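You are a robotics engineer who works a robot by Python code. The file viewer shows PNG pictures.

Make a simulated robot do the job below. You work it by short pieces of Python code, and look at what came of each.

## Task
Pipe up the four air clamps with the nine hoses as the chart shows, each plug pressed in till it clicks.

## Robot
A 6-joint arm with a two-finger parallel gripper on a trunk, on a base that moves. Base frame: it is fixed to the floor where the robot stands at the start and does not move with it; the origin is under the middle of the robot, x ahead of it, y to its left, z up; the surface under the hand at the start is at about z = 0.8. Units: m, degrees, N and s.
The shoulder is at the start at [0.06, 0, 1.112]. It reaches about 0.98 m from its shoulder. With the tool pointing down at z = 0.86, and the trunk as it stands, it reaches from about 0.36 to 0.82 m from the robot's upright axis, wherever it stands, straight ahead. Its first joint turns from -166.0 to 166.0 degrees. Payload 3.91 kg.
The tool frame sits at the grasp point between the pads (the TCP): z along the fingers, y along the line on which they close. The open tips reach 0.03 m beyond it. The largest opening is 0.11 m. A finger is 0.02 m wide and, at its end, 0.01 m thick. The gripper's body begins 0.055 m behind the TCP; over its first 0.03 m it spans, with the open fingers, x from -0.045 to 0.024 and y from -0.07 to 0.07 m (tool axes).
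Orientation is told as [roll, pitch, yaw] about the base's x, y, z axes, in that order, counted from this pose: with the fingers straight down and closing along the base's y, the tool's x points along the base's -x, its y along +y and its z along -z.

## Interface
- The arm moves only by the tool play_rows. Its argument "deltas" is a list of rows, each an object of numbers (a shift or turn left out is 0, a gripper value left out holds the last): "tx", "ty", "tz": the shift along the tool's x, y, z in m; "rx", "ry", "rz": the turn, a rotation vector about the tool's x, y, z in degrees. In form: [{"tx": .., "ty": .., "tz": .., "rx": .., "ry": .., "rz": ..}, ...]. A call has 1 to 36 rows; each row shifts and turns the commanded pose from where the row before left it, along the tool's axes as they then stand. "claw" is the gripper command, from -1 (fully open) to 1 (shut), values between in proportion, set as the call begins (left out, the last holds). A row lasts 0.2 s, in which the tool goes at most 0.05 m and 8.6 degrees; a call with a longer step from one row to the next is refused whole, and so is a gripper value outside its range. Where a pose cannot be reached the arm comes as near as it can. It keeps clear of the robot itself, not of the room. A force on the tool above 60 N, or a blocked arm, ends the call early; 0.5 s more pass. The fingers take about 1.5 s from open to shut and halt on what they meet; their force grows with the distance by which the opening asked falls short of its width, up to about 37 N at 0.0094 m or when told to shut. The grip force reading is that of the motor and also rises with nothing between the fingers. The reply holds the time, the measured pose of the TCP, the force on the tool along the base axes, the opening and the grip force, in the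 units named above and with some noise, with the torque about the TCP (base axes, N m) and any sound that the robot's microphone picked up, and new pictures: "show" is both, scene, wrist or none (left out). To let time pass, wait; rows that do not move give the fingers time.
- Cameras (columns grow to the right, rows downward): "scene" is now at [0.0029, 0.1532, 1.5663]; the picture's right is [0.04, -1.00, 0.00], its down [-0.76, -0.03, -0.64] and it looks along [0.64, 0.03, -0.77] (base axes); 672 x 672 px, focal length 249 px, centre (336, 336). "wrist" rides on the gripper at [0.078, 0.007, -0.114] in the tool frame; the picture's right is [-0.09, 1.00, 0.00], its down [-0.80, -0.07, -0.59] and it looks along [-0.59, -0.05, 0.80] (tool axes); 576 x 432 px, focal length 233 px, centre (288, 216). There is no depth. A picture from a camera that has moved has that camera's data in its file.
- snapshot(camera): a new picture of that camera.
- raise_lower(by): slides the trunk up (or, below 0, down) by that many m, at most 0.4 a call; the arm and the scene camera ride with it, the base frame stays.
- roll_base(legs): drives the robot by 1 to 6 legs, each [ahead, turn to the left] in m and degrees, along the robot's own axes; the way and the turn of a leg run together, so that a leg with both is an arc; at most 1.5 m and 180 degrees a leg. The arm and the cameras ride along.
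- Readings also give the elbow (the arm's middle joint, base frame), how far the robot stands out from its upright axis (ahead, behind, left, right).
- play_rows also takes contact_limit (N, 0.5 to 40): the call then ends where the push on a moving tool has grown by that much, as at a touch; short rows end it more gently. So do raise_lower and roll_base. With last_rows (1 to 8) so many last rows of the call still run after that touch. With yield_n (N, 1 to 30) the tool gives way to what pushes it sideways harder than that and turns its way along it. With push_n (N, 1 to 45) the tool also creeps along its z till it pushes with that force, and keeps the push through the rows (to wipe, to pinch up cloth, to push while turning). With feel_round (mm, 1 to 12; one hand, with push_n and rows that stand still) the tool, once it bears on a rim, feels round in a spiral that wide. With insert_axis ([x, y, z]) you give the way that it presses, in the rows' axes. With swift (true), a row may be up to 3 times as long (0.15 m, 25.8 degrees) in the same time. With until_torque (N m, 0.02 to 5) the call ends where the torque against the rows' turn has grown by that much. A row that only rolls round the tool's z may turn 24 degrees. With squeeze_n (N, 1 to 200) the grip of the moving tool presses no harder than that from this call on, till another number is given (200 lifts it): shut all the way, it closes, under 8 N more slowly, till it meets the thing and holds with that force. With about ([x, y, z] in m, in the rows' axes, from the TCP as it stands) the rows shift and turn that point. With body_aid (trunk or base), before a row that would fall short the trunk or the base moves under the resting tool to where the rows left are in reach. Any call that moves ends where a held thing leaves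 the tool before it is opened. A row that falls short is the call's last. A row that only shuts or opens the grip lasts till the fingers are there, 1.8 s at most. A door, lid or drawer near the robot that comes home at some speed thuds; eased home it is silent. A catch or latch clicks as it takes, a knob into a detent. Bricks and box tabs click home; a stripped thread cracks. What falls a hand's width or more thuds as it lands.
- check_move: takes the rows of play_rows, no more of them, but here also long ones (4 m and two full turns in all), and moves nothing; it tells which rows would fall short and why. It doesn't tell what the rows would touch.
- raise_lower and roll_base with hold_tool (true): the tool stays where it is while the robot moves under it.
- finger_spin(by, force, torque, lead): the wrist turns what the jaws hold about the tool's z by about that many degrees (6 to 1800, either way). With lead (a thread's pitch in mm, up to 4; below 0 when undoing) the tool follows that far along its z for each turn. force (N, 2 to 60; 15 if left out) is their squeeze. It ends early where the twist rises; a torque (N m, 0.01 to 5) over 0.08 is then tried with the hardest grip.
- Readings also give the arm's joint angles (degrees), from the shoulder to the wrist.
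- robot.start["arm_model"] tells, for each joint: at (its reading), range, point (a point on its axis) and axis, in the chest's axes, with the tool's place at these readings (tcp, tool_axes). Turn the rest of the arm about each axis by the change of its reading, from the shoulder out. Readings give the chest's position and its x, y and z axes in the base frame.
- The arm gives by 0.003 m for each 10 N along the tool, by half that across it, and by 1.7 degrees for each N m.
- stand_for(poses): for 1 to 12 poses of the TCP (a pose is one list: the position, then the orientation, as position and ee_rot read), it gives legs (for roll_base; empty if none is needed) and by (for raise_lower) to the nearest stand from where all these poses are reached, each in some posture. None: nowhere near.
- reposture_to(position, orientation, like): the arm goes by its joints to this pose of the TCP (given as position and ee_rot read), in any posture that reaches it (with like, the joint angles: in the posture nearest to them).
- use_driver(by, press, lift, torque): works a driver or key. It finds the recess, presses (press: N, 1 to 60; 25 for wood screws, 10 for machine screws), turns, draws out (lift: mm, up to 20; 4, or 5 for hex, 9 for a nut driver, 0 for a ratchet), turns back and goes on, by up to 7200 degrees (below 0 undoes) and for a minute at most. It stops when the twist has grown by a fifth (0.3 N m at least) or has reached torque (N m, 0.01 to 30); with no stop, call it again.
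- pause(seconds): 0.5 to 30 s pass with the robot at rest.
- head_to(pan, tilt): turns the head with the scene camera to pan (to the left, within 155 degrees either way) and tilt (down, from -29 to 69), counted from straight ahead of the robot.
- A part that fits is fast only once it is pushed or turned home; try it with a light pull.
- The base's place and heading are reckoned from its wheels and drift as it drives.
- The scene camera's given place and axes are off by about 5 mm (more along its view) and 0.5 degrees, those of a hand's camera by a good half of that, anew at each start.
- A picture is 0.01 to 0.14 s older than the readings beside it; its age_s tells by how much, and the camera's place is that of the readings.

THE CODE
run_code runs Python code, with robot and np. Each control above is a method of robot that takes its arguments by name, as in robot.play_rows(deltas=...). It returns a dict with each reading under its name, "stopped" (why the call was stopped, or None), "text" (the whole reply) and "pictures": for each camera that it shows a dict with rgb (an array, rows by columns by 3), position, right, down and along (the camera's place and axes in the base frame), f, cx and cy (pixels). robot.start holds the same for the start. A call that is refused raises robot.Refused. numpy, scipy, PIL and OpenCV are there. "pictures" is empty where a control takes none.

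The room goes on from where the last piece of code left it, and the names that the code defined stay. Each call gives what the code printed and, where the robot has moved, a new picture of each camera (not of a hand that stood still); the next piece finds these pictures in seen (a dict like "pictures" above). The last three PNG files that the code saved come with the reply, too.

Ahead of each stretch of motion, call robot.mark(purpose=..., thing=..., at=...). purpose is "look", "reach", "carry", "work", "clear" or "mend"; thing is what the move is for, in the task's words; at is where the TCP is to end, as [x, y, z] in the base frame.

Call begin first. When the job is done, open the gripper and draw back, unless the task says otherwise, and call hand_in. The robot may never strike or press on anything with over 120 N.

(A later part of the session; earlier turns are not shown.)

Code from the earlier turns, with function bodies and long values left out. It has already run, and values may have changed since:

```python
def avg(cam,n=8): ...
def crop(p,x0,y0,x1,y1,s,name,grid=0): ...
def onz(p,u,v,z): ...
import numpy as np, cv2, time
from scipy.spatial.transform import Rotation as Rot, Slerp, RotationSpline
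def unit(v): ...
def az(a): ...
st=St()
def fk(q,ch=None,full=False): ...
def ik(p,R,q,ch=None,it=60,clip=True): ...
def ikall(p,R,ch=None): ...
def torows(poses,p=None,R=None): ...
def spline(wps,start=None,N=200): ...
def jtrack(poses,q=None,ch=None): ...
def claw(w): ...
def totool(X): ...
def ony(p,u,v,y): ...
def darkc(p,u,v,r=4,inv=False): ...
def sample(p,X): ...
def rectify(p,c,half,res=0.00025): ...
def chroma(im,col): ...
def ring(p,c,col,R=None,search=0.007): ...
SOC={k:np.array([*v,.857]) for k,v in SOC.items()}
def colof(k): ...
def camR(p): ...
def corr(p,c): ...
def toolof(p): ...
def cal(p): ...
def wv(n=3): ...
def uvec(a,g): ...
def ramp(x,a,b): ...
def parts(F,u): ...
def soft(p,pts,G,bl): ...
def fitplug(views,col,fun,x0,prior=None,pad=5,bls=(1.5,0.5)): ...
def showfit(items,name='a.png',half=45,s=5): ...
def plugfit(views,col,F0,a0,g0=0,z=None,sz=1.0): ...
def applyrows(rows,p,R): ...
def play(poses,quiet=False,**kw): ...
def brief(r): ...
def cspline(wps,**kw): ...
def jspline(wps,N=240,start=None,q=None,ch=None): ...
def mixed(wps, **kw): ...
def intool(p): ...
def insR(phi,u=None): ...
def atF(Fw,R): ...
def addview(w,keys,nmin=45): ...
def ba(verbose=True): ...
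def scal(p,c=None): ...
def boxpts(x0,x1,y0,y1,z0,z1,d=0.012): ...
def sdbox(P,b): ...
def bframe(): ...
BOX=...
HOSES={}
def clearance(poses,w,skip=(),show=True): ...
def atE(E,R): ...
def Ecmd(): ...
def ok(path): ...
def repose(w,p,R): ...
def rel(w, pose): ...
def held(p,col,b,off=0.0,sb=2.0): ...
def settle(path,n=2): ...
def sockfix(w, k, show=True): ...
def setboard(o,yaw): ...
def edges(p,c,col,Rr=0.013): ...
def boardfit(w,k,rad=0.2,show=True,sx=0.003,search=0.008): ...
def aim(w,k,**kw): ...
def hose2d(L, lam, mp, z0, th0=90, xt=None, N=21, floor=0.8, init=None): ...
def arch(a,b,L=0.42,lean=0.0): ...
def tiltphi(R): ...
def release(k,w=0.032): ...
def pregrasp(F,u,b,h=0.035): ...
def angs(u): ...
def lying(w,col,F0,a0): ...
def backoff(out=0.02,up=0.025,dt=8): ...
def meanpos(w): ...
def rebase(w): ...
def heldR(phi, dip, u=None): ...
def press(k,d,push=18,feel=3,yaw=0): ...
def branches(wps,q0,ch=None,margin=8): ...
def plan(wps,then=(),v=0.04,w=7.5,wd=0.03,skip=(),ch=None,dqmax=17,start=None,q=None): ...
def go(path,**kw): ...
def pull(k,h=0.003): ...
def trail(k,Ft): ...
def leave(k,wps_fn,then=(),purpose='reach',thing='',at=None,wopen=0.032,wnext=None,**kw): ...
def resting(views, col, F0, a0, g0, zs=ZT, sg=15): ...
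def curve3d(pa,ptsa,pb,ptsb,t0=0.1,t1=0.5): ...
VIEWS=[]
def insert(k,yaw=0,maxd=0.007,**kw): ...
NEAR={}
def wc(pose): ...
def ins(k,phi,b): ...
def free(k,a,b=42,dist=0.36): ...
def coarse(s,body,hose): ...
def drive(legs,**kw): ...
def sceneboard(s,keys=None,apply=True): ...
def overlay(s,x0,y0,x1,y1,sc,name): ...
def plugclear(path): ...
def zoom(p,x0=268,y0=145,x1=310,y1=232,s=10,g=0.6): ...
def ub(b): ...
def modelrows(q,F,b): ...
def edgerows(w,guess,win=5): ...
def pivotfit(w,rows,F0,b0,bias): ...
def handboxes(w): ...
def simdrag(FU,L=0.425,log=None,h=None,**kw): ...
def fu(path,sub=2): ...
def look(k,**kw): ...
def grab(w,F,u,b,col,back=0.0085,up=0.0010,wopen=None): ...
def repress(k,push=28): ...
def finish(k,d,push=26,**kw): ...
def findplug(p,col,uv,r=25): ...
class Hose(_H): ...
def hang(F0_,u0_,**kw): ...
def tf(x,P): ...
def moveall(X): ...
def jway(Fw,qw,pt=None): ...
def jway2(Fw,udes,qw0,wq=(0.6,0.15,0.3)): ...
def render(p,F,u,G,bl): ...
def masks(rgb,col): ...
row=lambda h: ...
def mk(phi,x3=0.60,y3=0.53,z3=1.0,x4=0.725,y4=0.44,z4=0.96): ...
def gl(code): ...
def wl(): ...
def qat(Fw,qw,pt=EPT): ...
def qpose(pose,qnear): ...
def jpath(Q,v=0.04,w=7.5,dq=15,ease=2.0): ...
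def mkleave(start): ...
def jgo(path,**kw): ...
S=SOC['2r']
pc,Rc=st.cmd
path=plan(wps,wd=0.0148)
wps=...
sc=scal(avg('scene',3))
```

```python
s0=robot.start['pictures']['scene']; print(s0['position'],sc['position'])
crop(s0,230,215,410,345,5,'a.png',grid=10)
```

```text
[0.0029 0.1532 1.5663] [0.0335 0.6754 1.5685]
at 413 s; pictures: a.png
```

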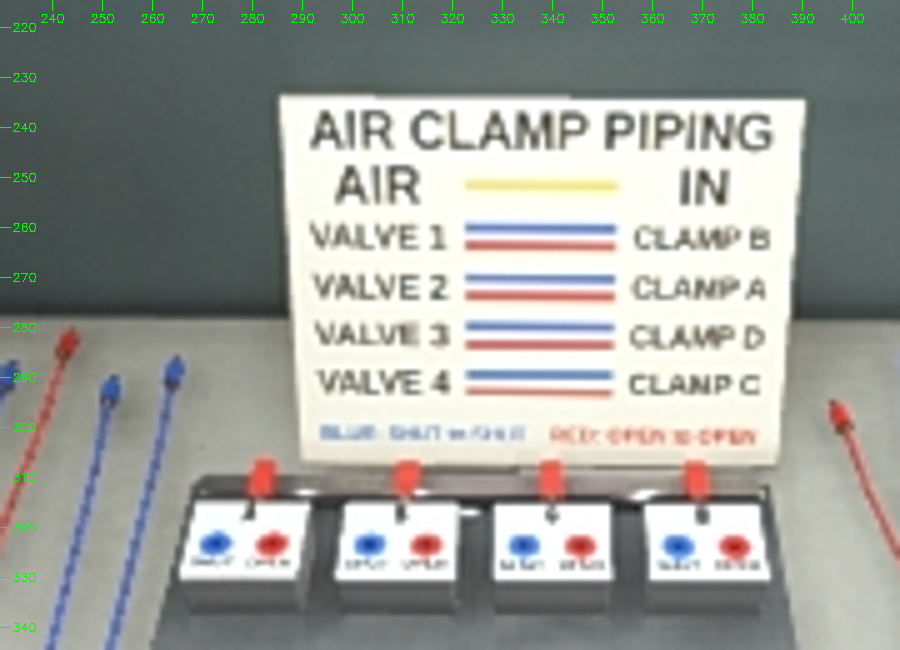

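```python
def ray(p,u_,v_): 
    d_=np.array(p['along'])+np.array(p['right'])*(u_-p['cx'])/p['f']+np.array(p['down'])*(v_-p['cy'])/p['f']; return np.array(p['position']),d_/np.linalg.norm(d_)
def tri2(a,b):
    A=np.zeros((3,3)); y=np.zeros(3)
    for o,d_ in (a,b): M=np.eye(3)-np.outer(d_,d_); A+=M; y+=M@o
    return np.linalg.solve(A,y)
CH=[tri2(ray(s0,*a_),ray(sc,*b_)) for a_,b_ in [((390.5,234.5),(535.5,243)),((385.5,307),(514.5,317)),((285.5,233.5),(425,239.5))]]
print(np.round(CH,3))
ROOT=SOC['Ar']+[0,0,0.032]
hov=atF(S+[-0.003,-0.001,.022],insR(181))
def mkcarry():
    q0=qpose(st.cmd,st.q); q1=qpose((pc+[-0.002,-0.003,0.04],Rc),q0); hF=st.hF
    return [q0,q1,qat([0.78,0.61,0.98],[-118,-14,-80],hF),qat([0.80,0.51,1.09],[-100,-5,-88],hF),qat([0.785,0.37,1.15],[-72,14,-98],hF),qat([0.71,0.25,1.16],[-46,42,-100],hF),qat([0.58,0.19,1.125],[-28,64,-80],hF),
      qpose(atF([0.47,0.175,1.06],heldR(-150,45)),[42,22,100,-3,59,-69]),qpose(atF([0.442,0.172,0.99],heldR(-172,70)),[55,21,118,35,35,-90]),qpose(atF([0.449,0.172,0.925],heldR(181,88)),[61,30,127,89,34,-143]),qpose(hov,[61,37,127,100,37,-156])]
Q=mkcarry(); Qs,path=jpath(Q); print(len(path)); clearance(path,0.0148); plugclear(path)
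for q,(p_,R_) in zip(Qs,path):
    Fw=p_+R_@st.hF; uw=R_@st.hu; tail=Fw-0.032*uw; cd=tail-ROOT
    print(np.round(q),np.round(Fw,3),'plug',np.round(angs(uw)),'root az %.0f chord %.3f ang %.0f'%(np.degrees(np.arctan2(cd[1],cd[0])),np.linalg.norm(cd),np.degrees(np.arccos(unit(cd)@uw))))
```

```text
[[ 0.923 -0.019  1.086]
 [ 0.79  -0.027  0.833]
 [ 0.92   0.386  1.086]]
42
clear(mm,part,thing,row of 42): []
3bD 0.076; 3rD 0.053; 4rC 0.095; 4bC 0.085; 1rB 0.048; 1bB 0.075; 2bA 0.053; 
[  -7.   53.   95. -116.  -13.  -85.] [0.761 0.671 0.821] plug [32. 19.] root az 77 chord 0.300 ang 44
[  -7.   49.   96. -123.  -14.  -78.] [0.762 0.668 0.852] plug [32. 19.] root az 77 chord 0.293 ang 46
[  -6.   45.   98. -122.  -14.  -78.] [0.768 0.658 0.891] plug [31. 16.] root az 75 chord 0.284 ang 48
[  -5.   41.   99. -121.  -14.  -79.] [0.773 0.64  0.927] plug [29. 14.] root az 74 chord 0.273 ang 51
[  -3.   38.  100. -119.  -14.  -80.] [0.778 0.62  0.962] plug [26. 11.] root az 72 chord 0.264 ang 53
[  -1.   34.  102. -117.  -14.  -81.] [0.783 0.6   0.998] plug [23.  9.] root az 69 chord 0.261 ang 56
[   0.   31.  102. -112.  -12.  -83.] [0.789 0.575 1.031] plug [19.  5.] root az 66 chord 0.260 ang 59
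[   2.   29.  103. -107.   -9.  -85.] [0.795 0.546 1.062] plug [13.  2.] root az 61 chord 0.261 ang 61
[   4.   27.  103. -100.   -5.  -88.] [0.8   0.512 1.088] plug [ 7. -1.] root az 55 chord 0.263 ang 63
[  5.  25. 103. -94.  -1. -91.] [0.803 0.478 1.11 ] plug [-0. -3.] root az 48 chord 0.265 ang 65
[  6.  24. 103. -87.   3. -94.] [0.802 0.444 1.129] plug [-8. -5.] root az 39 chord 0.270 ang 66
[  7.  23. 102. -80.   8. -96.] [0.797 0.411 1.143] plug [-15.  -6.] root az 28 chord 0.273 ang 68
[  8.  23. 101. -74.  12. -98.] [0.789 0.38  1.149] plug [-22.  -5.] root az 15 chord 0.273 ang 69
[  9.  23. 100. -69.  17. -98.] [0.778 0.352 1.151] plug [-30.  -4.] root az -0 chord 0.272 ang 71
[ 10.  23.  99. -64.  22. -99.] [0.768 0.326 1.155] plug [-37.  -3.] root az -18 chord 0.275 ang 72
[ 11.  23.  97. -59.  27. -99.] [0.756 0.302 1.159] plug [-44.  -1.] root az -35 chord 0.280 ang 73
[  12.   24.   95.  -54.   33. -100.] [0.742 0.281 1.163] plug [-51.   1.] root az -50 chord 0.286 ang 74
[  14.   24.   93.  -49.   38. -100.] [0.726 0.262 1.163] plug [-58.   3.] root az -64 chord 0.290 ang 76
[  15.   24.   91.  -45.   43. -100.] [0.704 0.246 1.158] plug [-65.   7.] root az -78 chord 0.289 ang 78
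[ 16.  24.  91. -42.  48. -98.] [0.682 0.233 1.152] plug [-71.  10.] root az -89 chord 0.288 ang 79
[ 18.  25.  90. -39.  52. -96.] [0.661 0.223 1.147] plug [-78.  12.] root az -98 chord 0.289 ang 80
[ 19.  25.  89. -37.  56. -92.] [0.64  0.214 1.142] plug [-85.  14.] root az -105 chord 0.290 ang 80
[ 20.  25.  89. -35.  59. -89.] [0.621 0.207 1.138] plug [-93.  16.] root az -110 chord 0.293 ang 79
[ 22.  25.  89. -33.  62. -85.] [0.603 0.2   1.133] plug [-100.   18.] root az -114 chord 0.296 ang 79
[ 24.  26.  88. -30.  64. -82.] [0.587 0.194 1.128] plug [-106.   21.] root az -117 chord 0.299 ang 78
[ 26.  26.  88. -26.  64. -79.] [0.574 0.187 1.122] plug [-112.   24.] root az -119 chord 0.302 ang 79
[ 29.  25.  90. -23.  64. -76.] [0.557 0.18  1.113] plug [-118.   28.] root az -121 chord 0.306 ang 79
[ 31.  24.  91. -19.  63. -74.] [0.537 0.174 1.103] plug [-125.   32.] root az -124 chord 0.311 ang 80
[ 34.  24.  94. -15.  62. -72.] [0.516 0.171 1.092] plug [-131.   35.] root az -128 chord 0.315 ang 80
[ 37.  23.  96. -11.  61. -70.] [0.496 0.17  1.08 ] plug [-139.   39.] root az -131 chord 0.319 ang 81
[ 40.  22.  99.  -6.  59. -69.] [0.478 0.173 1.067] plug [-146.   43.] root az -134 chord 0.321 ang 82
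[ 43.  22. 102.  -0.  57. -69.] [0.465 0.177 1.053] plug [-153.   47.] root az -136 chord 0.320 ang 85
[ 46.  22. 105.   6.  52. -72.] [0.459 0.177 1.035] plug [-158.   53.] root az -136 chord 0.317 ang 88
[ 49.  21. 109.  14.  46. -76.] [0.455 0.173 1.018] plug [-161.   59.] root az -137 chord 0.317 ang 91
[ 52.  21. 114.  23.  39. -82.] [0.449 0.169 1.003] plug [-164.   64.] root az -137 chord 0.319 ang 93
[ 55.  21. 118.  34.  35. -89.] [0.442 0.171 0.991] plug [-171.   69.] root az -138 chord 0.320 ang 97
[  57.   22.  121.   48.   35. -100.] [0.442 0.182 0.979] plug [176.  75.] root az -140 chord 0.313 ang 102
[  59.   24.  124.   62.   35. -114.] [0.445 0.187 0.963] plug [164.  80.] root az -140 chord 0.305 ang 105
[  60.   26.  127.   76.   34. -129.] [0.447 0.183 0.945] plug [156.  85.] root az -140 chord 0.301 ang 105
[  61.   30.  127.   90.   34. -144.] [0.449 0.171 0.923] plug [-173.   88.] root az -138 chord 0.302 ang 101
[  61.   35.  127.   97.   36. -153.] [0.451 0.17  0.893] plug [-157.   89.] root az -138 chord 0.297 ang 96
<string>:15: RuntimeWarning: invalid value encountered in arcsin
[  61.   37.  127.  100.   37. -156.] [0.452 0.171 0.879] plug [90. nan] root az -138 chord 0.294 ang 94
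at 413 s; pictures: none, as the robot has not moved
```

```python
def mkcarry():
    q0=qpose(st.cmd,st.q); q1=qpose((pc+[-0.001,-0.002,0.04],Rc),q0); hF=st.hF
    return [q0,q1,qat([0.785,0.62,0.99],[-118,-14,-80],hF),qat([0.81,0.525,1.105],[-100,-5,-88],hF),qat([0.79,0.375,1.17],[-72,16,-98],hF),qat([0.71,0.25,1.175],[-46,43,-100],hF),qat([0.58,0.19,1.135],[-27,63,-80],hF),
      qpose(atF([0.47,0.175,1.06],heldR(-150,45)),[42,22,100,-3,59,-69]),qpose(atF([0.445,0.172,0.99],heldR(-172,70)),[55,21,118,35,35,-90]),qpose(atF([0.449,0.172,0.925],heldR(181,88)),[61,30,127,89,34,-143]),qpose(hov,[61,37,127,100,37,-156])]
Qs,path=jpath(mkcarry(),v=0.046,w=8.4,dq=19,ease=1.6); print(len(path)); clearance(path,0.0148); plugclear(path)
rows=torows(path,*st.cmd); print(max(np.linalg.norm([x.get(k_,0) for k_ in('rx','ry','rz')]) for x in rows),max(np.linalg.norm([x.get(k_,0) for k_ in('tx','ty','tz')]) for x in rows))
print(robot.check_move(deltas=rows[:36])['text'])
```

```text
37
clear(mm,part,thing,row of 37): []
3bD 0.075; 3rD 0.052; 4rC 0.096; 4bC 0.089; 1rB 0.047; 1bB 0.075; 2bA 0.053; 
8.270579682566522 0.045280141987898835
every row is in reach
at 413 s; pictures: scene, wrist
```

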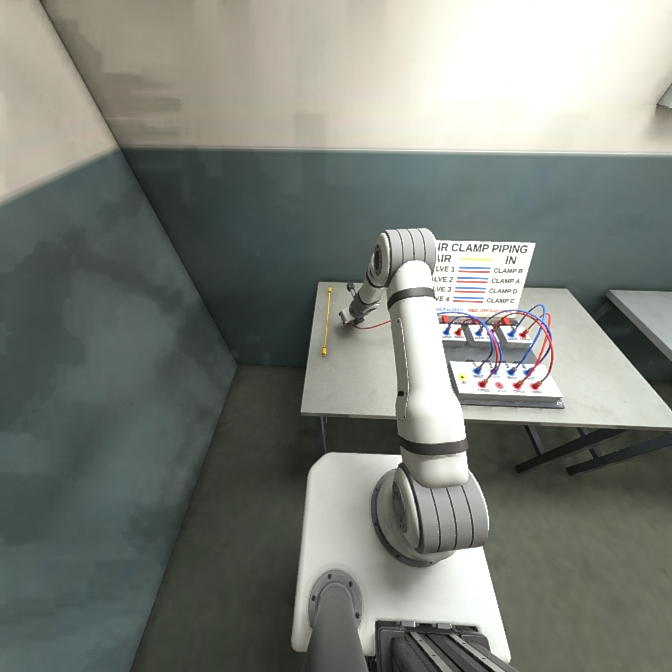

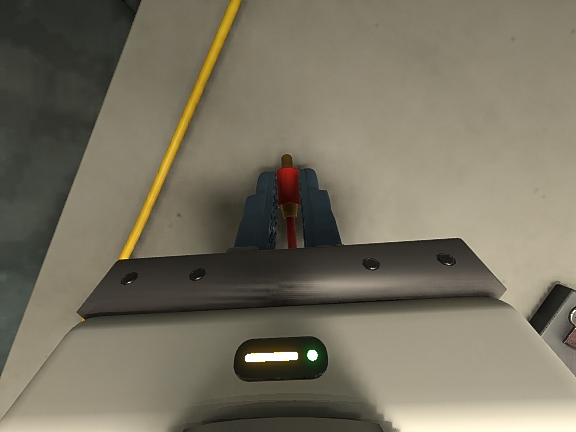

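```python
Q=mkcarry(); Qs,path=jpath(Q[:-2],v=0.042,w=7.9,dq=18,ease=1.8); print(len(path))
robot.mark(purpose='carry',thing='red hose plug to valve 2 OPEN',at=[float(x) for x in hov[0]])
r=jgo(path)
```

```text
36
would fall short: row 10 (row 10: the arm can't take that pose from this posture; short by 0.006 m and 1.0 degrees; another posture of the arm reaches the last pose; with body_aid the robot looks for a place from which the rows are in reach)
at 413 s; pictures: scene, wrist
```

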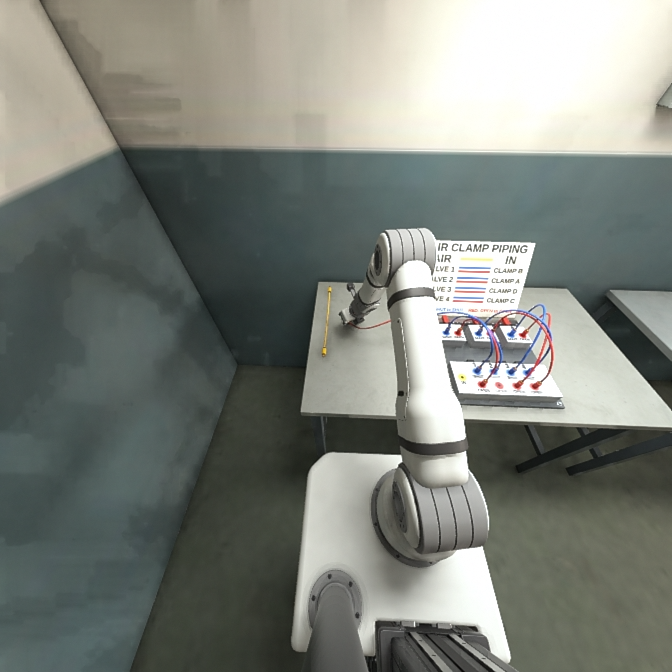

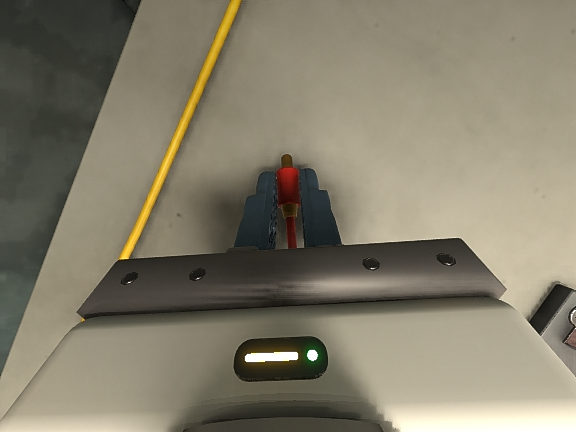

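```python
print(np.round(Qs[6:13],1))
def mkcarry2(j6a=-8,j6b=20):
    q0=qpose(st.cmd,st.q); q1=qpose((pc+[-0.001,-0.002,0.04],Rc),q0); hF=st.hF
    return [q0,q1,qat([0.785,0.62,0.99],[-116,-15,-82],hF),qat([0.81,0.535,1.10],[-96,j6a,-92],hF),qat([0.79,0.385,1.168],[-74,j6b,-98],hF),qat([0.71,0.25,1.175],[-46,44,-100],hF),qat([0.58,0.19,1.135],[-27,63,-80],hF),
      qpose(atF([0.47,0.175,1.06],heldR(-150,45)),[42,22,100,-3,59,-69]),qpose(atF([0.445,0.172,0.99],heldR(-172,70)),[55,21,118,35,35,-90])]
good=[]
for j6a in (-8,-7,-6,-5):
    Qs,path=jpath(mkcarry2(j6a),v=0.042,w=7.9,dq=18,ease=1.8)
    i=np.argmin(np.abs(Qs[:,4])); t=robot.check_move(deltas=torows(path,*st.cmd)[:36])['text']; print(j6a,len(path),np.round(Qs[i-1:i+2,3:],1).tolist(),t[:60])
```

```text
[[  -0.3   30.8  101.3 -111.3  -11.4  -83.1]
 [   1.1   28.3  101.7 -105.6   -8.3  -85.6]
 [   2.6   26.2  101.9  -99.1   -4.5  -88.4]
 [   4.    24.6  101.7  -92.3   -0.   -91.2]
 [   5.2   23.4  101.2  -85.6    4.9  -94. ]
 [   6.3   22.4  100.7  -79.1   10.   -96.3]
 [   7.4   22.   100.   -73.2   14.9  -97.8]]
-8 36 [[-93.4, -6.2, -92.9], [-88.3, -0.4, -94.6], [-83.9, 6.1, -96.0]] would fall short: row 11, 12, 13, 14 (row 11: the arm can't 
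-7 36 [[-93.6, -5.2, -92.8], [-88.4, 0.5, -94.6], [-83.9, 6.8, -96.0]] would fall short: row 10 (row 10: the arm can't take that po
-6 36 [[-93.8, -4.3, -92.8], [-88.5, 1.3, -94.6], [-83.9, 7.4, -96.0]] would fall short: row 10 (row 10: the arm can't take that po
-5 36 [[-93.9, -3.4, -92.7], [-88.6, 2.1, -94.5], [-83.9, 8.0, -96.0]] would fall short: row 10 (row 10: the arm can't take that po
at 413 s; pictures: scene, wrist
```

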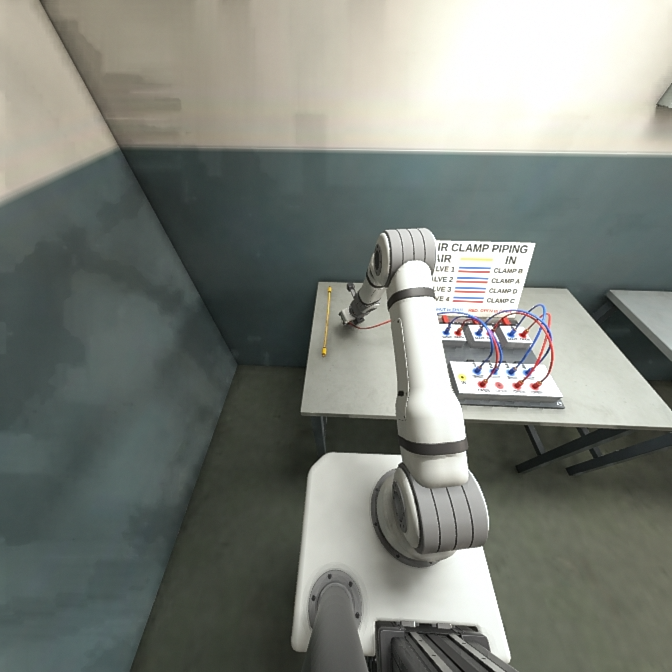

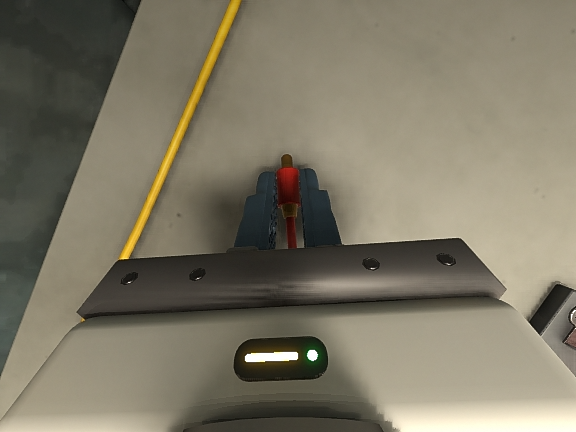

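```python
def nudge(Qs,path,dl,wid=3.0):
    i=np.argmin(np.abs(Qs[:,4])); out=[]
    for k_,(q,(p_,R_)) in enumerate(zip(Qs,path)):
        g=np.exp(-0.5*((k_-i)/wid)**2)*(k_<len(path)-1)
        q2=q.copy(); q2[4]=0; R1=fk(q2)[1]; q3=q2.copy(); q3[3]+=90; q3[4]=0.1; q4=q3.copy(); q4[4]=0
        ax=unit(Rot.from_matrix(fk(q3)[1]@fk(q4)[1].T).as_rotvec())
        D=Rot.from_rotvec(ax*np.radians(dl*g)).as_matrix(); wc=p_-0.135*R_[:,2]
        out.append((wc+D@(p_-wc),D@R_))
    return out
for j6a in (-8,-5):
    Qs,path=jpath(mkcarry2(j6a),v=0.042,w=7.9,dq=18,ease=1.8)
    print(j6a,[(dl,'ok' if 'every row' in robot.check_move(deltas=torows(nudge(Qs,path,dl),*st.cmd))['text'] else 'x') for dl in (-2,-1.5,-1,-0.6,-0.3,0.3,0.6,1,1.5,2)])
```

```text
-8 [(-2, 'x'), (-1.5, 'x'), (-1, 'x'), (-0.6, 'x'), (-0.3, 'x'), (0.3, 'ok'), (0.6, 'ok'), (1, 'x'), (1.5, 'x'), (2, 'x')]
-5 [(-2, 'x'), (-1.5, 'x'), (-1, 'x'), (-0.6, 'x'), (-0.3, 'x'), (0.3, 'ok'), (0.6, 'ok'), (1, 'x'), (1.5, 'x'), (2, 'x')]
at 413 s; pictures: scene, wrist
```

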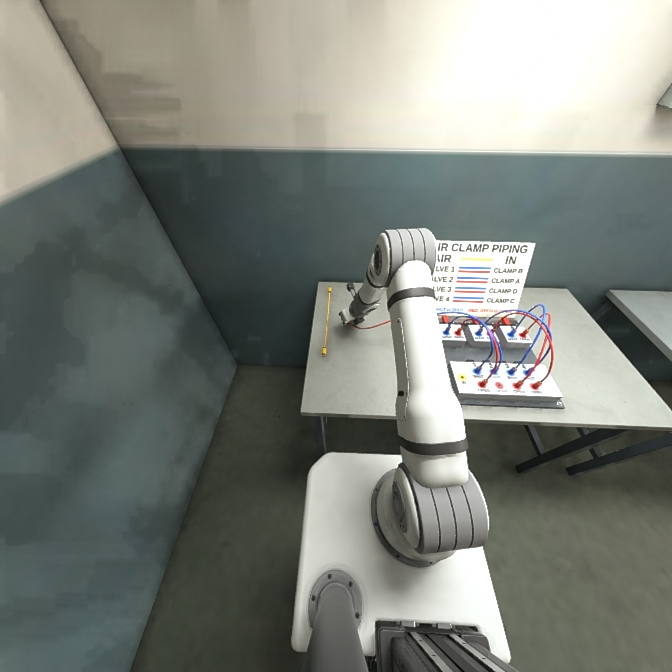

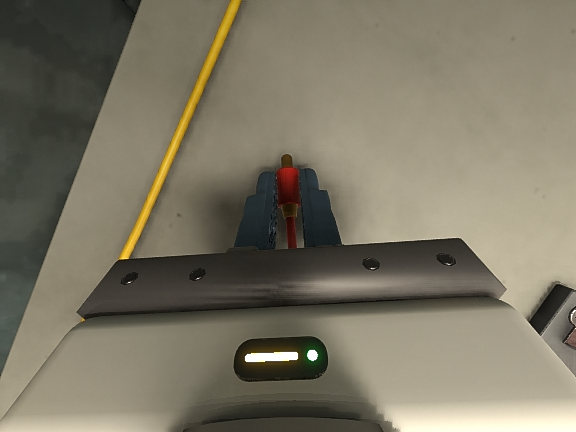

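```python
Qs,path=jpath(mkcarry2(-5),v=0.042,w=7.9,dq=18,ease=1.8); path=nudge(Qs,path,0.45)
robot.mark(purpose='carry',thing='red hose plug to valve 2 OPEN',at=[float(x) for x in hov[0]])
r=jgo(path)
```

```text
t 420.9 p [0.4372, 0.1709, 1.026] err [-0.2  0.2 -0. ] [-0.2 -0.2 -0.2] F [0.4, 0.6, -0.4] T [-0.04, 0.03, -0.01] w 0.0148 36.6 q [ 55  21 118  36  35 -90] | stop: None | {}
at 421 s; pictures: scene, wrist
```

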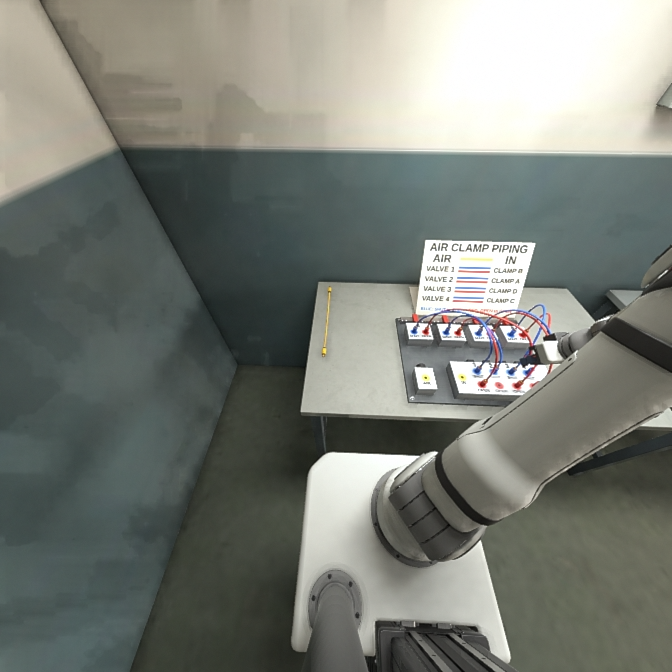

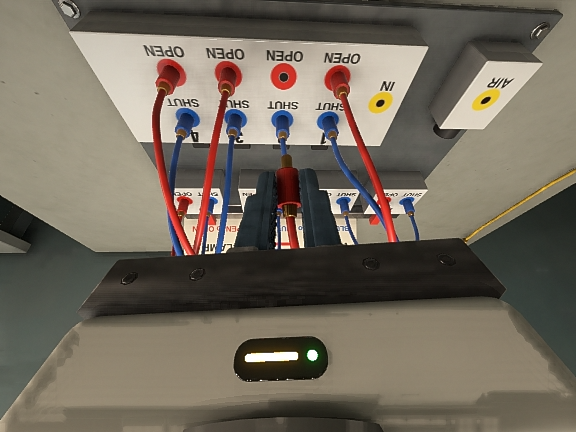

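```python
path=plan([atF([0.448,0.171,0.93],heldR(182,86)),hov],wd=0.0148,v=0.03)
robot.mark(purpose='carry',thing='red hose plug to valve 2 OPEN',at=[float(x) for x in hov[0]])
r=go(settle(path,1))
w,Sv,d=look('2r',search=0.01); print(Sv,d)
```

```text
branch [[83, 33, -137], [100, 37, -156]]
joint min [  55.   21.  118.   35.   33. -156.] max [ 61.  37. 127. 100.  37. -89.] end [  61.   37.  127.  100.   37. -156.]
clear(mm,part,thing,row of 7): []
7 rows, max dq [ 2.  4.  3. 16.  2. 16.] ik err 0.0000 end q [  61.   37.  127.  100.   37. -156.]
t 422.7 p [0.4341, 0.1695, 0.909] err [ 1.5 -1.  -1.2] [-0.1 -0.1  0.1] F [-0.4, 0.6, 0.1] T [0.0, 0.01, -0.01] w 0.0148 37.2 q [  61   37  127  101   37 -157] | stop: None | {}
rows model [153.3 166.4 201.9 215. ] seen [154.0, 166.5, 201.5, 214.8] all [(150.6, 0.91), (154.0, 1.34), (166.5, 0.51), (201.5, 1.6), (203.5, 1.48), (205.0, 0.33), (214.8, 1.31), (216.7, 1.65)]
rings {'2r': 72, 'IN': 69} shift mm [-2.9 -0.6  1.9] rot [-1.1 -0.2 -7.9] bias -0.02 med 0.09 px
 tip to hole mm [ 0.   1.7 -9.3] axis [ 0.0058 -0.0024 -1.    ]
[0.4523 0.1714 0.8589] [ 0.      0.0017 -0.0093]
at 423 s; pictures: scene, wrist, a.png
```

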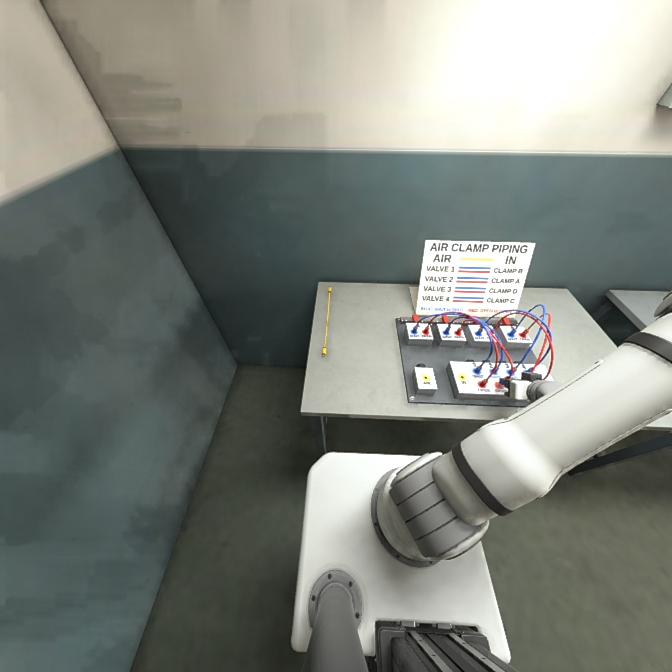

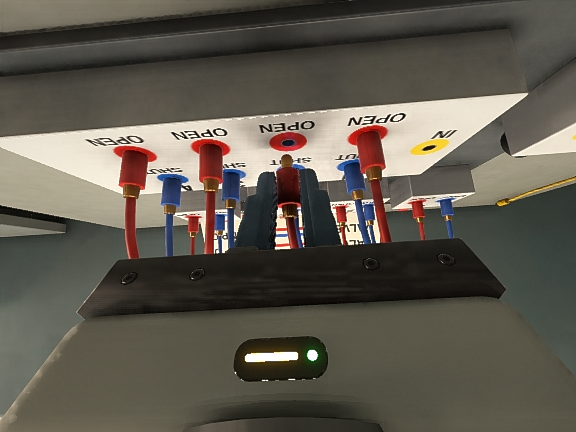

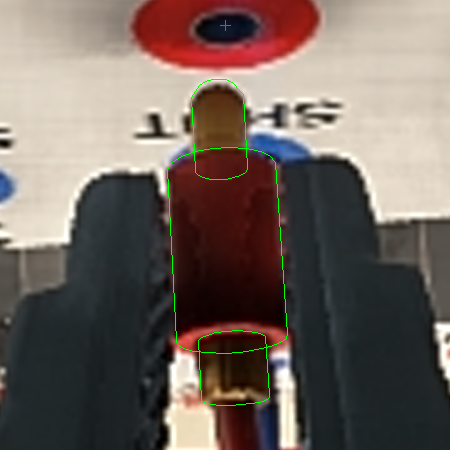

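```python
r=finish('2r',d)
```

```text
press: t 427.8 heard snap went [-0.001, -0.0002, -0.0089] F [-0.8, 2.2, 3.6] q [  62.   42.  127.  106.   42. -165.] | stopped in row 10: it sank and bears again, or is held from two sides; the commanded pose is now the measured one
 turned [-0.  -3.9  0. ] F over face mm [-1.1  1.2 -1.7]
pull: rose 0.2 mm F [-2.52, 1.23, -4.23] None None
at 429 s; pictures: scene, wrist
```

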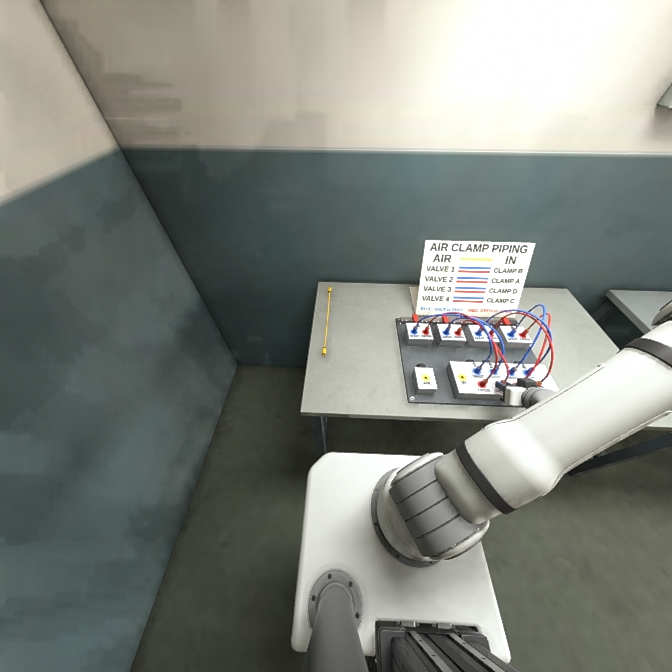

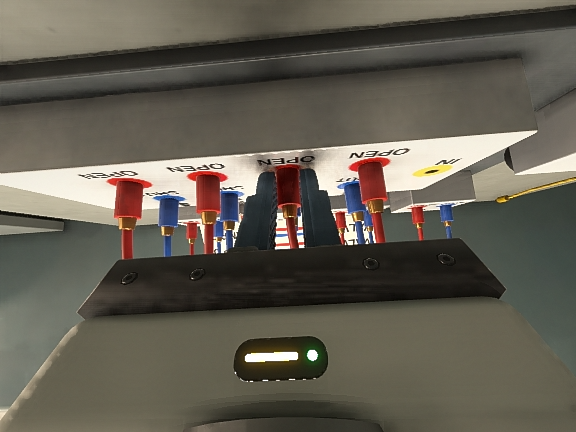

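```python
HOSES['2rA']=arch(SOC['2r'],SOC['Ar'])
for ph in (150,160,170,180,190,200,210):
    print('IN',ph,np.round(ikall(*ins('IN',ph,37))).tolist(),end=' '); clearance([ins('IN',ph,37)],0.028)
for ph in (60,75,90,105,120,135):
    print('AIR',ph,np.round(ikall(*ins('AIR',ph,42))).tolist(),end=' '); clearance([ins('AIR',ph,42)],0.028)
for a_ in (60,75,90,105):
    Fe=SOC['IN']+0.27*az(a_); Fe[2]=0.807
    print('pick',a_,np.round(Fe,2),np.round(ikall(*pregrasp(Fe,uvec(a_,25),42,0.0))).tolist(),end=' '); clearance([pregrasp(Fe,uvec(a_,25),42,0.0)],0.028)
sc=scal(avg('scene',4))
Fy,uy=lying(sc,'y',NEAR['Y'][0],180.7); showfit([(sc,Fy,uy,[])],half=20,s=10)
print(np.round(ikall(*pregrasp(Fy,uy,37))))
```

```text
Traceback (most recent call last):
  File "code155", line 2, in <module>
    HOSES['2rA']=arch(SOC['2r'],SOC['Ar'])
                 ~~~~^^^^^^^^^^^^^^^^^^^^^
TypeError: unhashable type: 'numpy.ndarray'
at 429 s; pictures: none, as the robot has not moved
```

```python
HOSES['2rA']=arch('2r','Ar')
for ph in (150,160,170,180,190,200,210):
    print('IN',ph,np.round(ikall(*ins('IN',ph,37))).tolist(),end=' '); clearance([ins('IN',ph,37)],0.028)
for ph in (60,75,90,105,120,135):
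    print('AIR',ph,np.round(ikall(*ins('AIR',ph,42))).tolist(),end=' '); clearance([ins('AIR',ph,42)],0.028)
for a_ in (60,75,90,105):
    Fe=SOC['IN']+0.27*az(a_); Fe[2]=0.807
    print('pick',a_,np.round(Fe,2),np.round(ikall(*pregrasp(Fe,uvec(a_,25),42,0.0))).tolist(),end=' '); clearance([pregrasp(Fe,uvec(a_,25),42,0.0)],0.028)
sc=scal(avg('scene',4))
Fy,uy=lying(sc,'y',NEAR['Y'][0],180.7); showfit([(sc,Fy,uy,[])],half=20,s=10)
print(np.round(ikall(*pregrasp(Fy,uy,37))))
```

```text
IN 150 [[34.0, 34.0, 143.0, -3.0, -34.0, 0.0]] clear(mm,part,thing,row of 1): [(2, 'f1', 'valve', 0), (2, 'f2', 'valve', 0)]
IN 160 [[38.0, 35.0, 142.0, -19.0, -34.0, 2.0]] clear(mm,part,thing,row of 1): [(2, 'f1', 'valve', 0), (2, 'f2', 'valve', 0)]
IN 170 [[42.0, 35.0, 141.0, -35.0, -33.0, 4.0]] clear(mm,part,thing,row of 1): [(2, 'f1', 'valve', 0), (2, 'f2', 'valve', 0)]
IN 180 [[45.0, 35.0, 138.0, -51.0, -33.0, 8.0], [45.0, 35.0, 138.0, 129.0, 33.0, -172.0]] clear(mm,part,thing,row of 1): [(2, 'f1', 'valve', 0), (2, 'f2', 'valve', 0), (9, 'body', '1rB', 0), (14, 'g2', '1r', 0)]
IN 190 [[48.0, 36.0, 135.0, -68.0, -33.0, 14.0], [48.0, 36.0, 135.0, 112.0, 33.0, -167.0]] clear(mm,part,thing,row of 1): [(2, 'body', '1rB', 0), (2, 'f1', 'valve', 0), (2, 'f2', 'valve', 0), (9, 'g2', '1r', 0), (12, 'g2', '1rB', 0)]
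IN 200 [[50.0, 37.0, 131.0, -84.0, -34.0, 19.0], [50.0, 37.0, 131.0, 96.0, 34.0, -161.0]] clear(mm,part,thing,row of 1): [(-2, 'body', '1rB', 0), (2, 'f1', 'valve', 0), (2, 'f2', 'valve', 0), (4, 'g2', '1r', 0), (5, 'g2', '1rB', 0)]
IN 210 [[51.0, 38.0, 127.0, -99.0, -37.0, 24.0], [51.0, 38.0, 127.0, 81.0, 37.0, -156.0]] clear(mm,part,thing,row of 1): [(-6, 'body', '1rB', 0), (-2, 'g2', '1rB', 0), (2, 'f1', 'valve', 0), (2, 'f2', 'valve', 0), (4, 'g2', '1r', 0), (10, 'conn', '1rB', 0), (14, 'body', '2rA', 0)]
AIR 60 [[-1.0, 43.0, 118.0, 135.0, -54.0, -20.0], [-1.0, 43.0, 118.0, -45.0, 54.0, 160.0]] clear(mm,part,thing,row of 1): [(1, 'f1', 'air', 0), (1, 'f2', 'air', 0), (14, 'g1', 'air', 0), (14, 'g2', 'air', 0)]
AIR 75 [[-4.0, 41.0, 125.0, 122.0, -48.0, -18.0], [-4.0, 41.0, 125.0, -58.0, 48.0, 162.0]] clear(mm,part,thing,row of 1): [(1, 'f1', 'air', 0), (1, 'f2', 'air', 0), (14, 'g1', 'air', 0), (14, 'g2', 'air', 0)]
AIR 90 [[-5.0, 39.0, 132.0, 106.0, -44.0, -13.0], [-5.0, 39.0, 132.0, -74.0, 44.0, 167.0]] clear(mm,part,thing,row of 1): [(1, 'f1', 'air', 0), (1, 'f2', 'air', 0), (14, 'g1', 'air', 0), (14, 'g2', 'air', 0)]
AIR 105 [[-5.0, 38.0, 138.0, 85.0, -42.0, -6.0]] clear(mm,part,thing,row of 1): [(1, 'f1', 'air', 0), (1, 'f2', 'air', 0), (14, 'g1', 'air', 0), (14, 'g2', 'air', 0)]
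AIR 120 [[-2.0, 37.0, 145.0, 62.0, -43.0, 2.0]] clear(mm,part,thing,row of 1): [(1, 'f1', 'air', 0), (1, 'f2', 'air', 0), (14, 'g1', 'air', 0), (14, 'g2', 'air', 0)]
AIR 135 [] clear(mm,part,thing,row of 1): [(1, 'f1', 'air', 0), (1, 'f2', 'air', 0), (14, 'g1', 'air', 0), (14, 'g2', 'air', 0)]
pick 60 [0.61 0.52 0.81] [[12.0, 46.0, 114.0, -118.0, -25.0, -129.0], [12.0, 46.0, 114.0, 62.0, 25.0, 51.0]] clear(mm,part,thing,row of 1): [(6, 'f1', 'table', 0), (6, 'f2', 'table', 0)]
pick 75 [0.55 0.54 0.81] [[11.0, 44.0, 121.0, -117.0, -26.0, -144.0], [11.0, 44.0, 121.0, 63.0, 26.0, 35.0]] clear(mm,part,thing,row of 1): [(6, 'f1', 'table', 0), (6, 'f2', 'table', 0)]
pick 90 [0.48 0.55 0.81] [[11.0, 42.0, 129.0, -119.0, -26.0, -159.0], [11.0, 42.0, 129.0, 61.0, 26.0, 21.0]] clear(mm,part,thing,row of 1): [(6, 'f1', 'table', 0), (6, 'f2', 'table', 0)]
pick 105 [0.41 0.54 0.81] [[13.0, 40.0, 136.0, 56.0, 25.0, 8.0]] clear(mm,part,thing,row of 1): [(6, 'f1', 'table', 0), (6, 'f2', 'table', 0)]
lying plug F [0.686  0.7472 0.8075] az 179.3 err 0.225
[]
at 429 s; pictures: a.png
```

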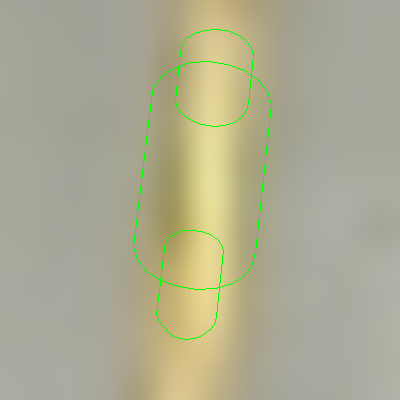

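```python
crop(sc,305,275,345,365,10,'a.png',grid=5)
print(onz(sc,324.3,351.5,0.8075),onz(sc,329.5,289,0.8075))
Fg=np.array([0.581,0.748,0.8075]); ug=uvec(180.7,0); B=37
pg=pregrasp(Fg,ug,B); print(np.round(ikall(*pg)))
def mkleave(start):
    q0=qpose(start,st.q); q1=qpose(backoff(0.02,0.025,8),q0)
    return [q0,q1,qat([0.405,0.20,0.935],[72,30,-126]),qat([0.405,0.33,0.975],[15,32,-50]),qat([0.47,0.53,0.965],[0,62,-3]),qat([0.555,0.71,0.895],[8,84,7]),qpose(pg,ikall(*pg)[0])]
Q=mkleave(st.pre); print(np.round(Q))
Qs,path=jpath(Q); print(len(path)); clearance(path,0.028)
for q,pz in zip(Qs,path): print(np.round(q),np.round(pz[0],3),np.round(tiltphi(pz[1])))
print(robot.check_move(deltas=torows(path,*st.cmd))['text'])
```

```text
[0.5916 0.7447 0.8075] [0.9592 0.7496 0.8075]
[[-18.  76.  50.  15. 105.  15.]]
[[  62.   42.  128.  107.   42. -166.]
 [  62.   34.  129.   95.   33. -152.]
 [  61.   25.  132.   72.   30. -126.]
 [  38.   12.  135.   15.   32.  -50.]
 [  -0.   27.  115.    0.   62.   -3.]
 [ -18.   55.   79.    8.   84.    7.]
 [ -18.   76.   50.   15.  105.   15.]]
24
clear(mm,part,thing,row of 24): [(7, 'f1', 'valve', 0), (7, 'f2', 'valve', 0), (12, 'f2', '2rA', 0), (13, 'f1', '2rA', 0), (15, 'g2', '2rA', 0)]
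[  62.   40.  128.  104.   39. -163.] [0.428 0.172 0.893] [  43. -179.]
[  62.   35.  128.   96.   33. -153.] [0.416 0.172 0.914] [  38. -179.]
[  62.   29.  130.   83.   31. -139.] [0.403 0.185 0.943] [  34. -177.]
[  61.   24.  132.   71.   30. -124.] [0.388 0.2   0.962] [  31. -173.]
[  59.   21.  133.   59.   30. -110.] [0.382 0.219 0.975] [  27. -168.]
[ 56.  18. 133.  47.  30. -96.] [0.381 0.242 0.986] [  23. -162.]
[ 51.  15. 134.  36.  31. -82.] [0.383 0.266 0.994] [  18. -156.]
[ 46.  13. 134.  25.  31. -68.] [0.389 0.291 1.001] [  13. -151.]
[ 39.  12. 135.  17.  32. -54.] [0.398 0.319 1.005] [   9. -145.]
[ 32.  12. 134.  11.  34. -41.] [0.413 0.353 1.003] [   6. -124.]
[ 25.  14. 132.   8.  38. -31.] [0.429 0.388 1.001] [  6. -75.]
[ 19.  17. 129.   5.  44. -22.] [0.443 0.423 0.999] [  9. -38.]
[ 12.  20. 125.   2.  50. -14.] [0.456 0.458 0.997] [ 14. -19.]
[  5.  23. 120.   1.  56.  -8.] [0.468 0.494 0.995] [19. -6.]
[ -0.  27. 115.   0.  62.  -3.] [0.482 0.529 0.992] [24.  1.]
[ -5.  31. 110.   0.  66.  -1.] [0.497 0.563 0.987] [28.  5.]
[ -9.  35. 105.   1.  69.   1.] [0.512 0.597 0.978] [30.  7.]
[-12.  39. 100.   3.  72.   2.] [0.526 0.63  0.967] [31.  8.]
[-15.  44.  94.   4.  75.   4.] [0.54  0.662 0.954] [33.  8.]
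[-17.  49.  87.   6.  79.   5.] [0.556 0.692 0.937] [36.  8.]
[-18.  56.  78.   8.  85.   7.] [0.577 0.714 0.915] [40.  5.]
[-18.  65.  65.  11.  94.  11.] [0.598 0.732 0.89 ] [45.  3.]
[-18.  73.  55.  14. 102.  14.] [0.61  0.744 0.87 ] [51.  1.]
[-18.  76.  50.  15. 105.  15.] [0.613 0.748 0.861] [53.  1.]
every row is in reach
at 429 s; pictures: scene, wrist, a.png
```

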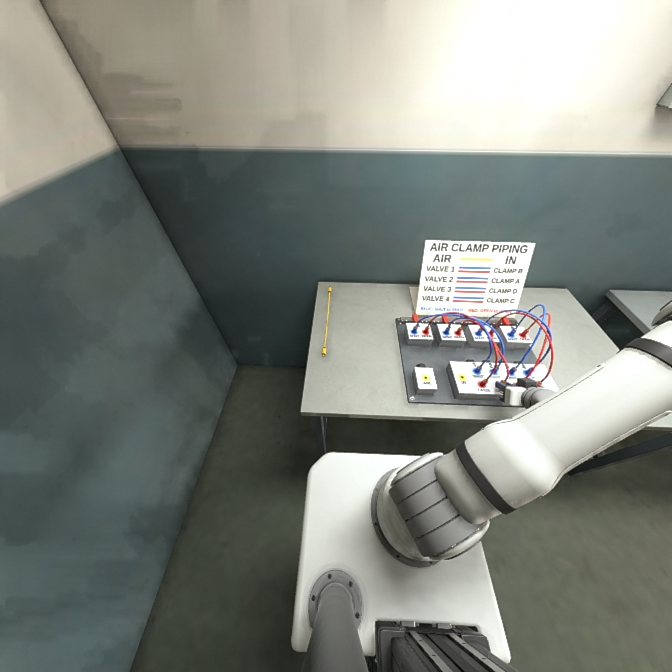

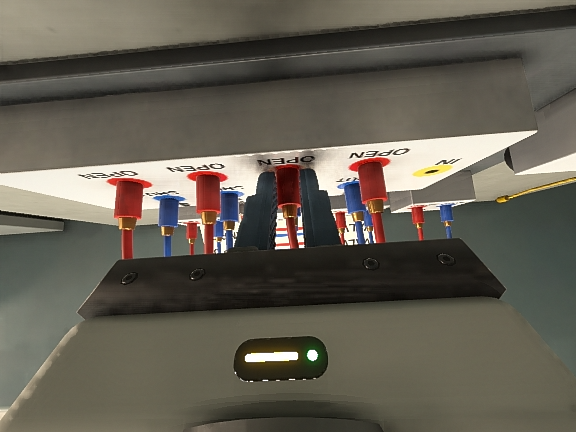

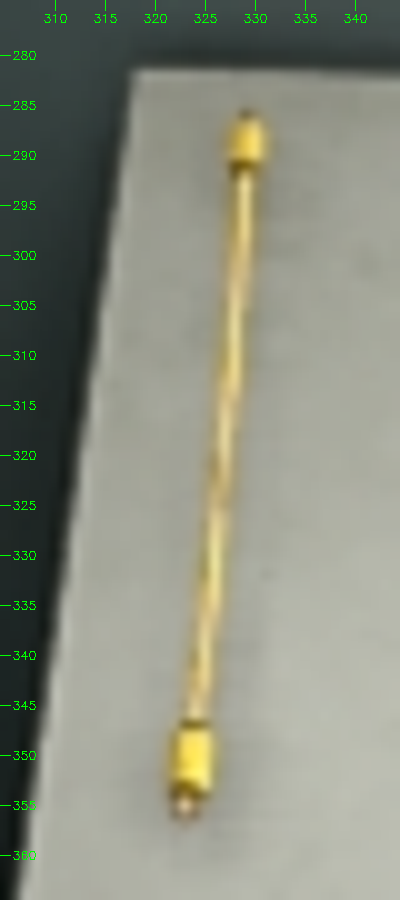

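```python
Fg=np.array([0.583,0.747,0.8075]); pg=pregrasp(Fg,ug,B)
release('2r',0.028)
Qs,path=jpath(mkleave(st.cmd))
robot.mark(purpose='reach',thing='near plug of the yellow hose',at=[float(x) for x in path[-1][0]])
r=jgo(path)
w=wv(); F,u=lying(w,'y',Fg,180.7); showfit([(w,F,u,[])],half=45,s=6)
```

```text
t 434.9 p [0.6154, 0.7464, 0.8607] err [ 0.4 -1.   0.1] [0.1 0.  0.2] F [0.3, 0.0, -0.5] T [0.03, 0.01, 0.0] w 0.0285 0.0 q [-17  76  49  14 106  15] | stop: None | {}
lying plug F [0.5792 0.7479 0.8075] az 180.8 err 0.220
at 435 s; pictures: scene, wrist, a.png
```

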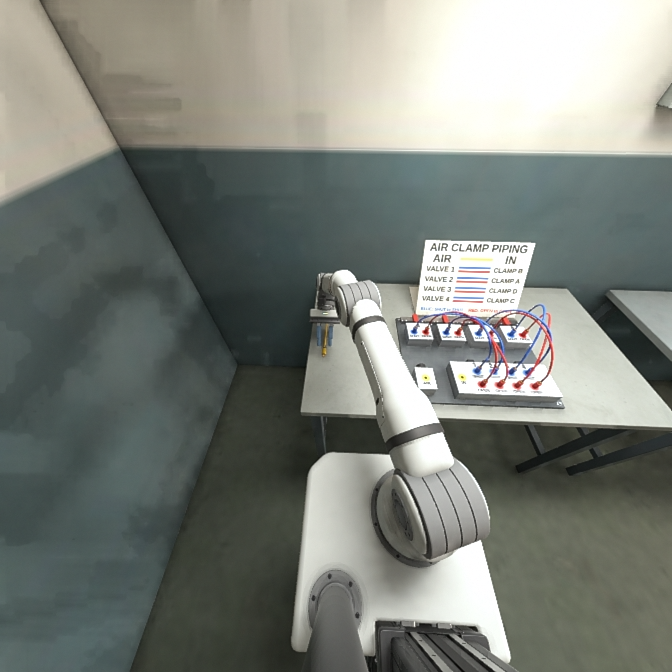

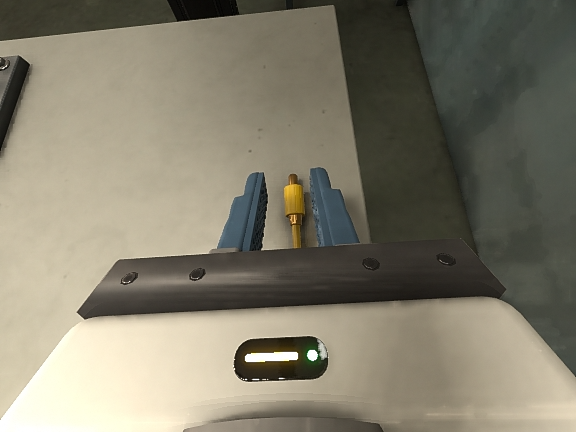

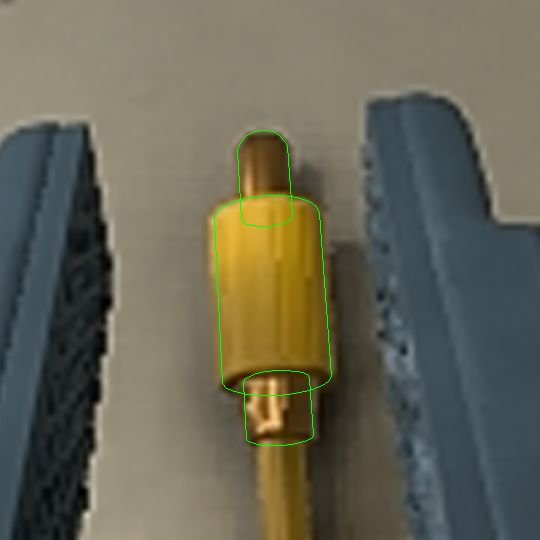

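```python
w=grab(w,F,u,B,'y',back=0.0088)
print(st.hF,st.hu,st.q)
```

```text
down: F [-0.1, -0.2, 0.2] None E z 0.8080 of 0.8085
t 438.2 p [0.6114, 0.7483, 0.8257] err [-0.4 -1.  -0.9] [0.1 0.  0. ] F [0.6, 1.0, -0.2] T [0.02, 0.02, 0.01] w 0.0146 36.5 q [-18  80  48  14 104  14] | stop: None | {'mean force': [0.06, -0.22, 0.03]}
held: ahead of tips 7.8 mm, x [-0.2  0.  -0.2  0. ] F [ 0.0039 -0.0002  0.0368] err 0.193
rows [157.  168.7 202.8 216. ] [(156.5, 0.94), (167.0, 0.35), (168.6, 0.87), (203.2, 0.92), (205.5, 1.2), (212.5, 0.36), (215.5, 0.32)]
[ 0.0039 -0.0002  0.0368] [0.6024 0.     0.7982] [-17.7  79.9  47.5  14.5 103.7  14.3]
at 438 s; pictures: scene, wrist, a.png
```

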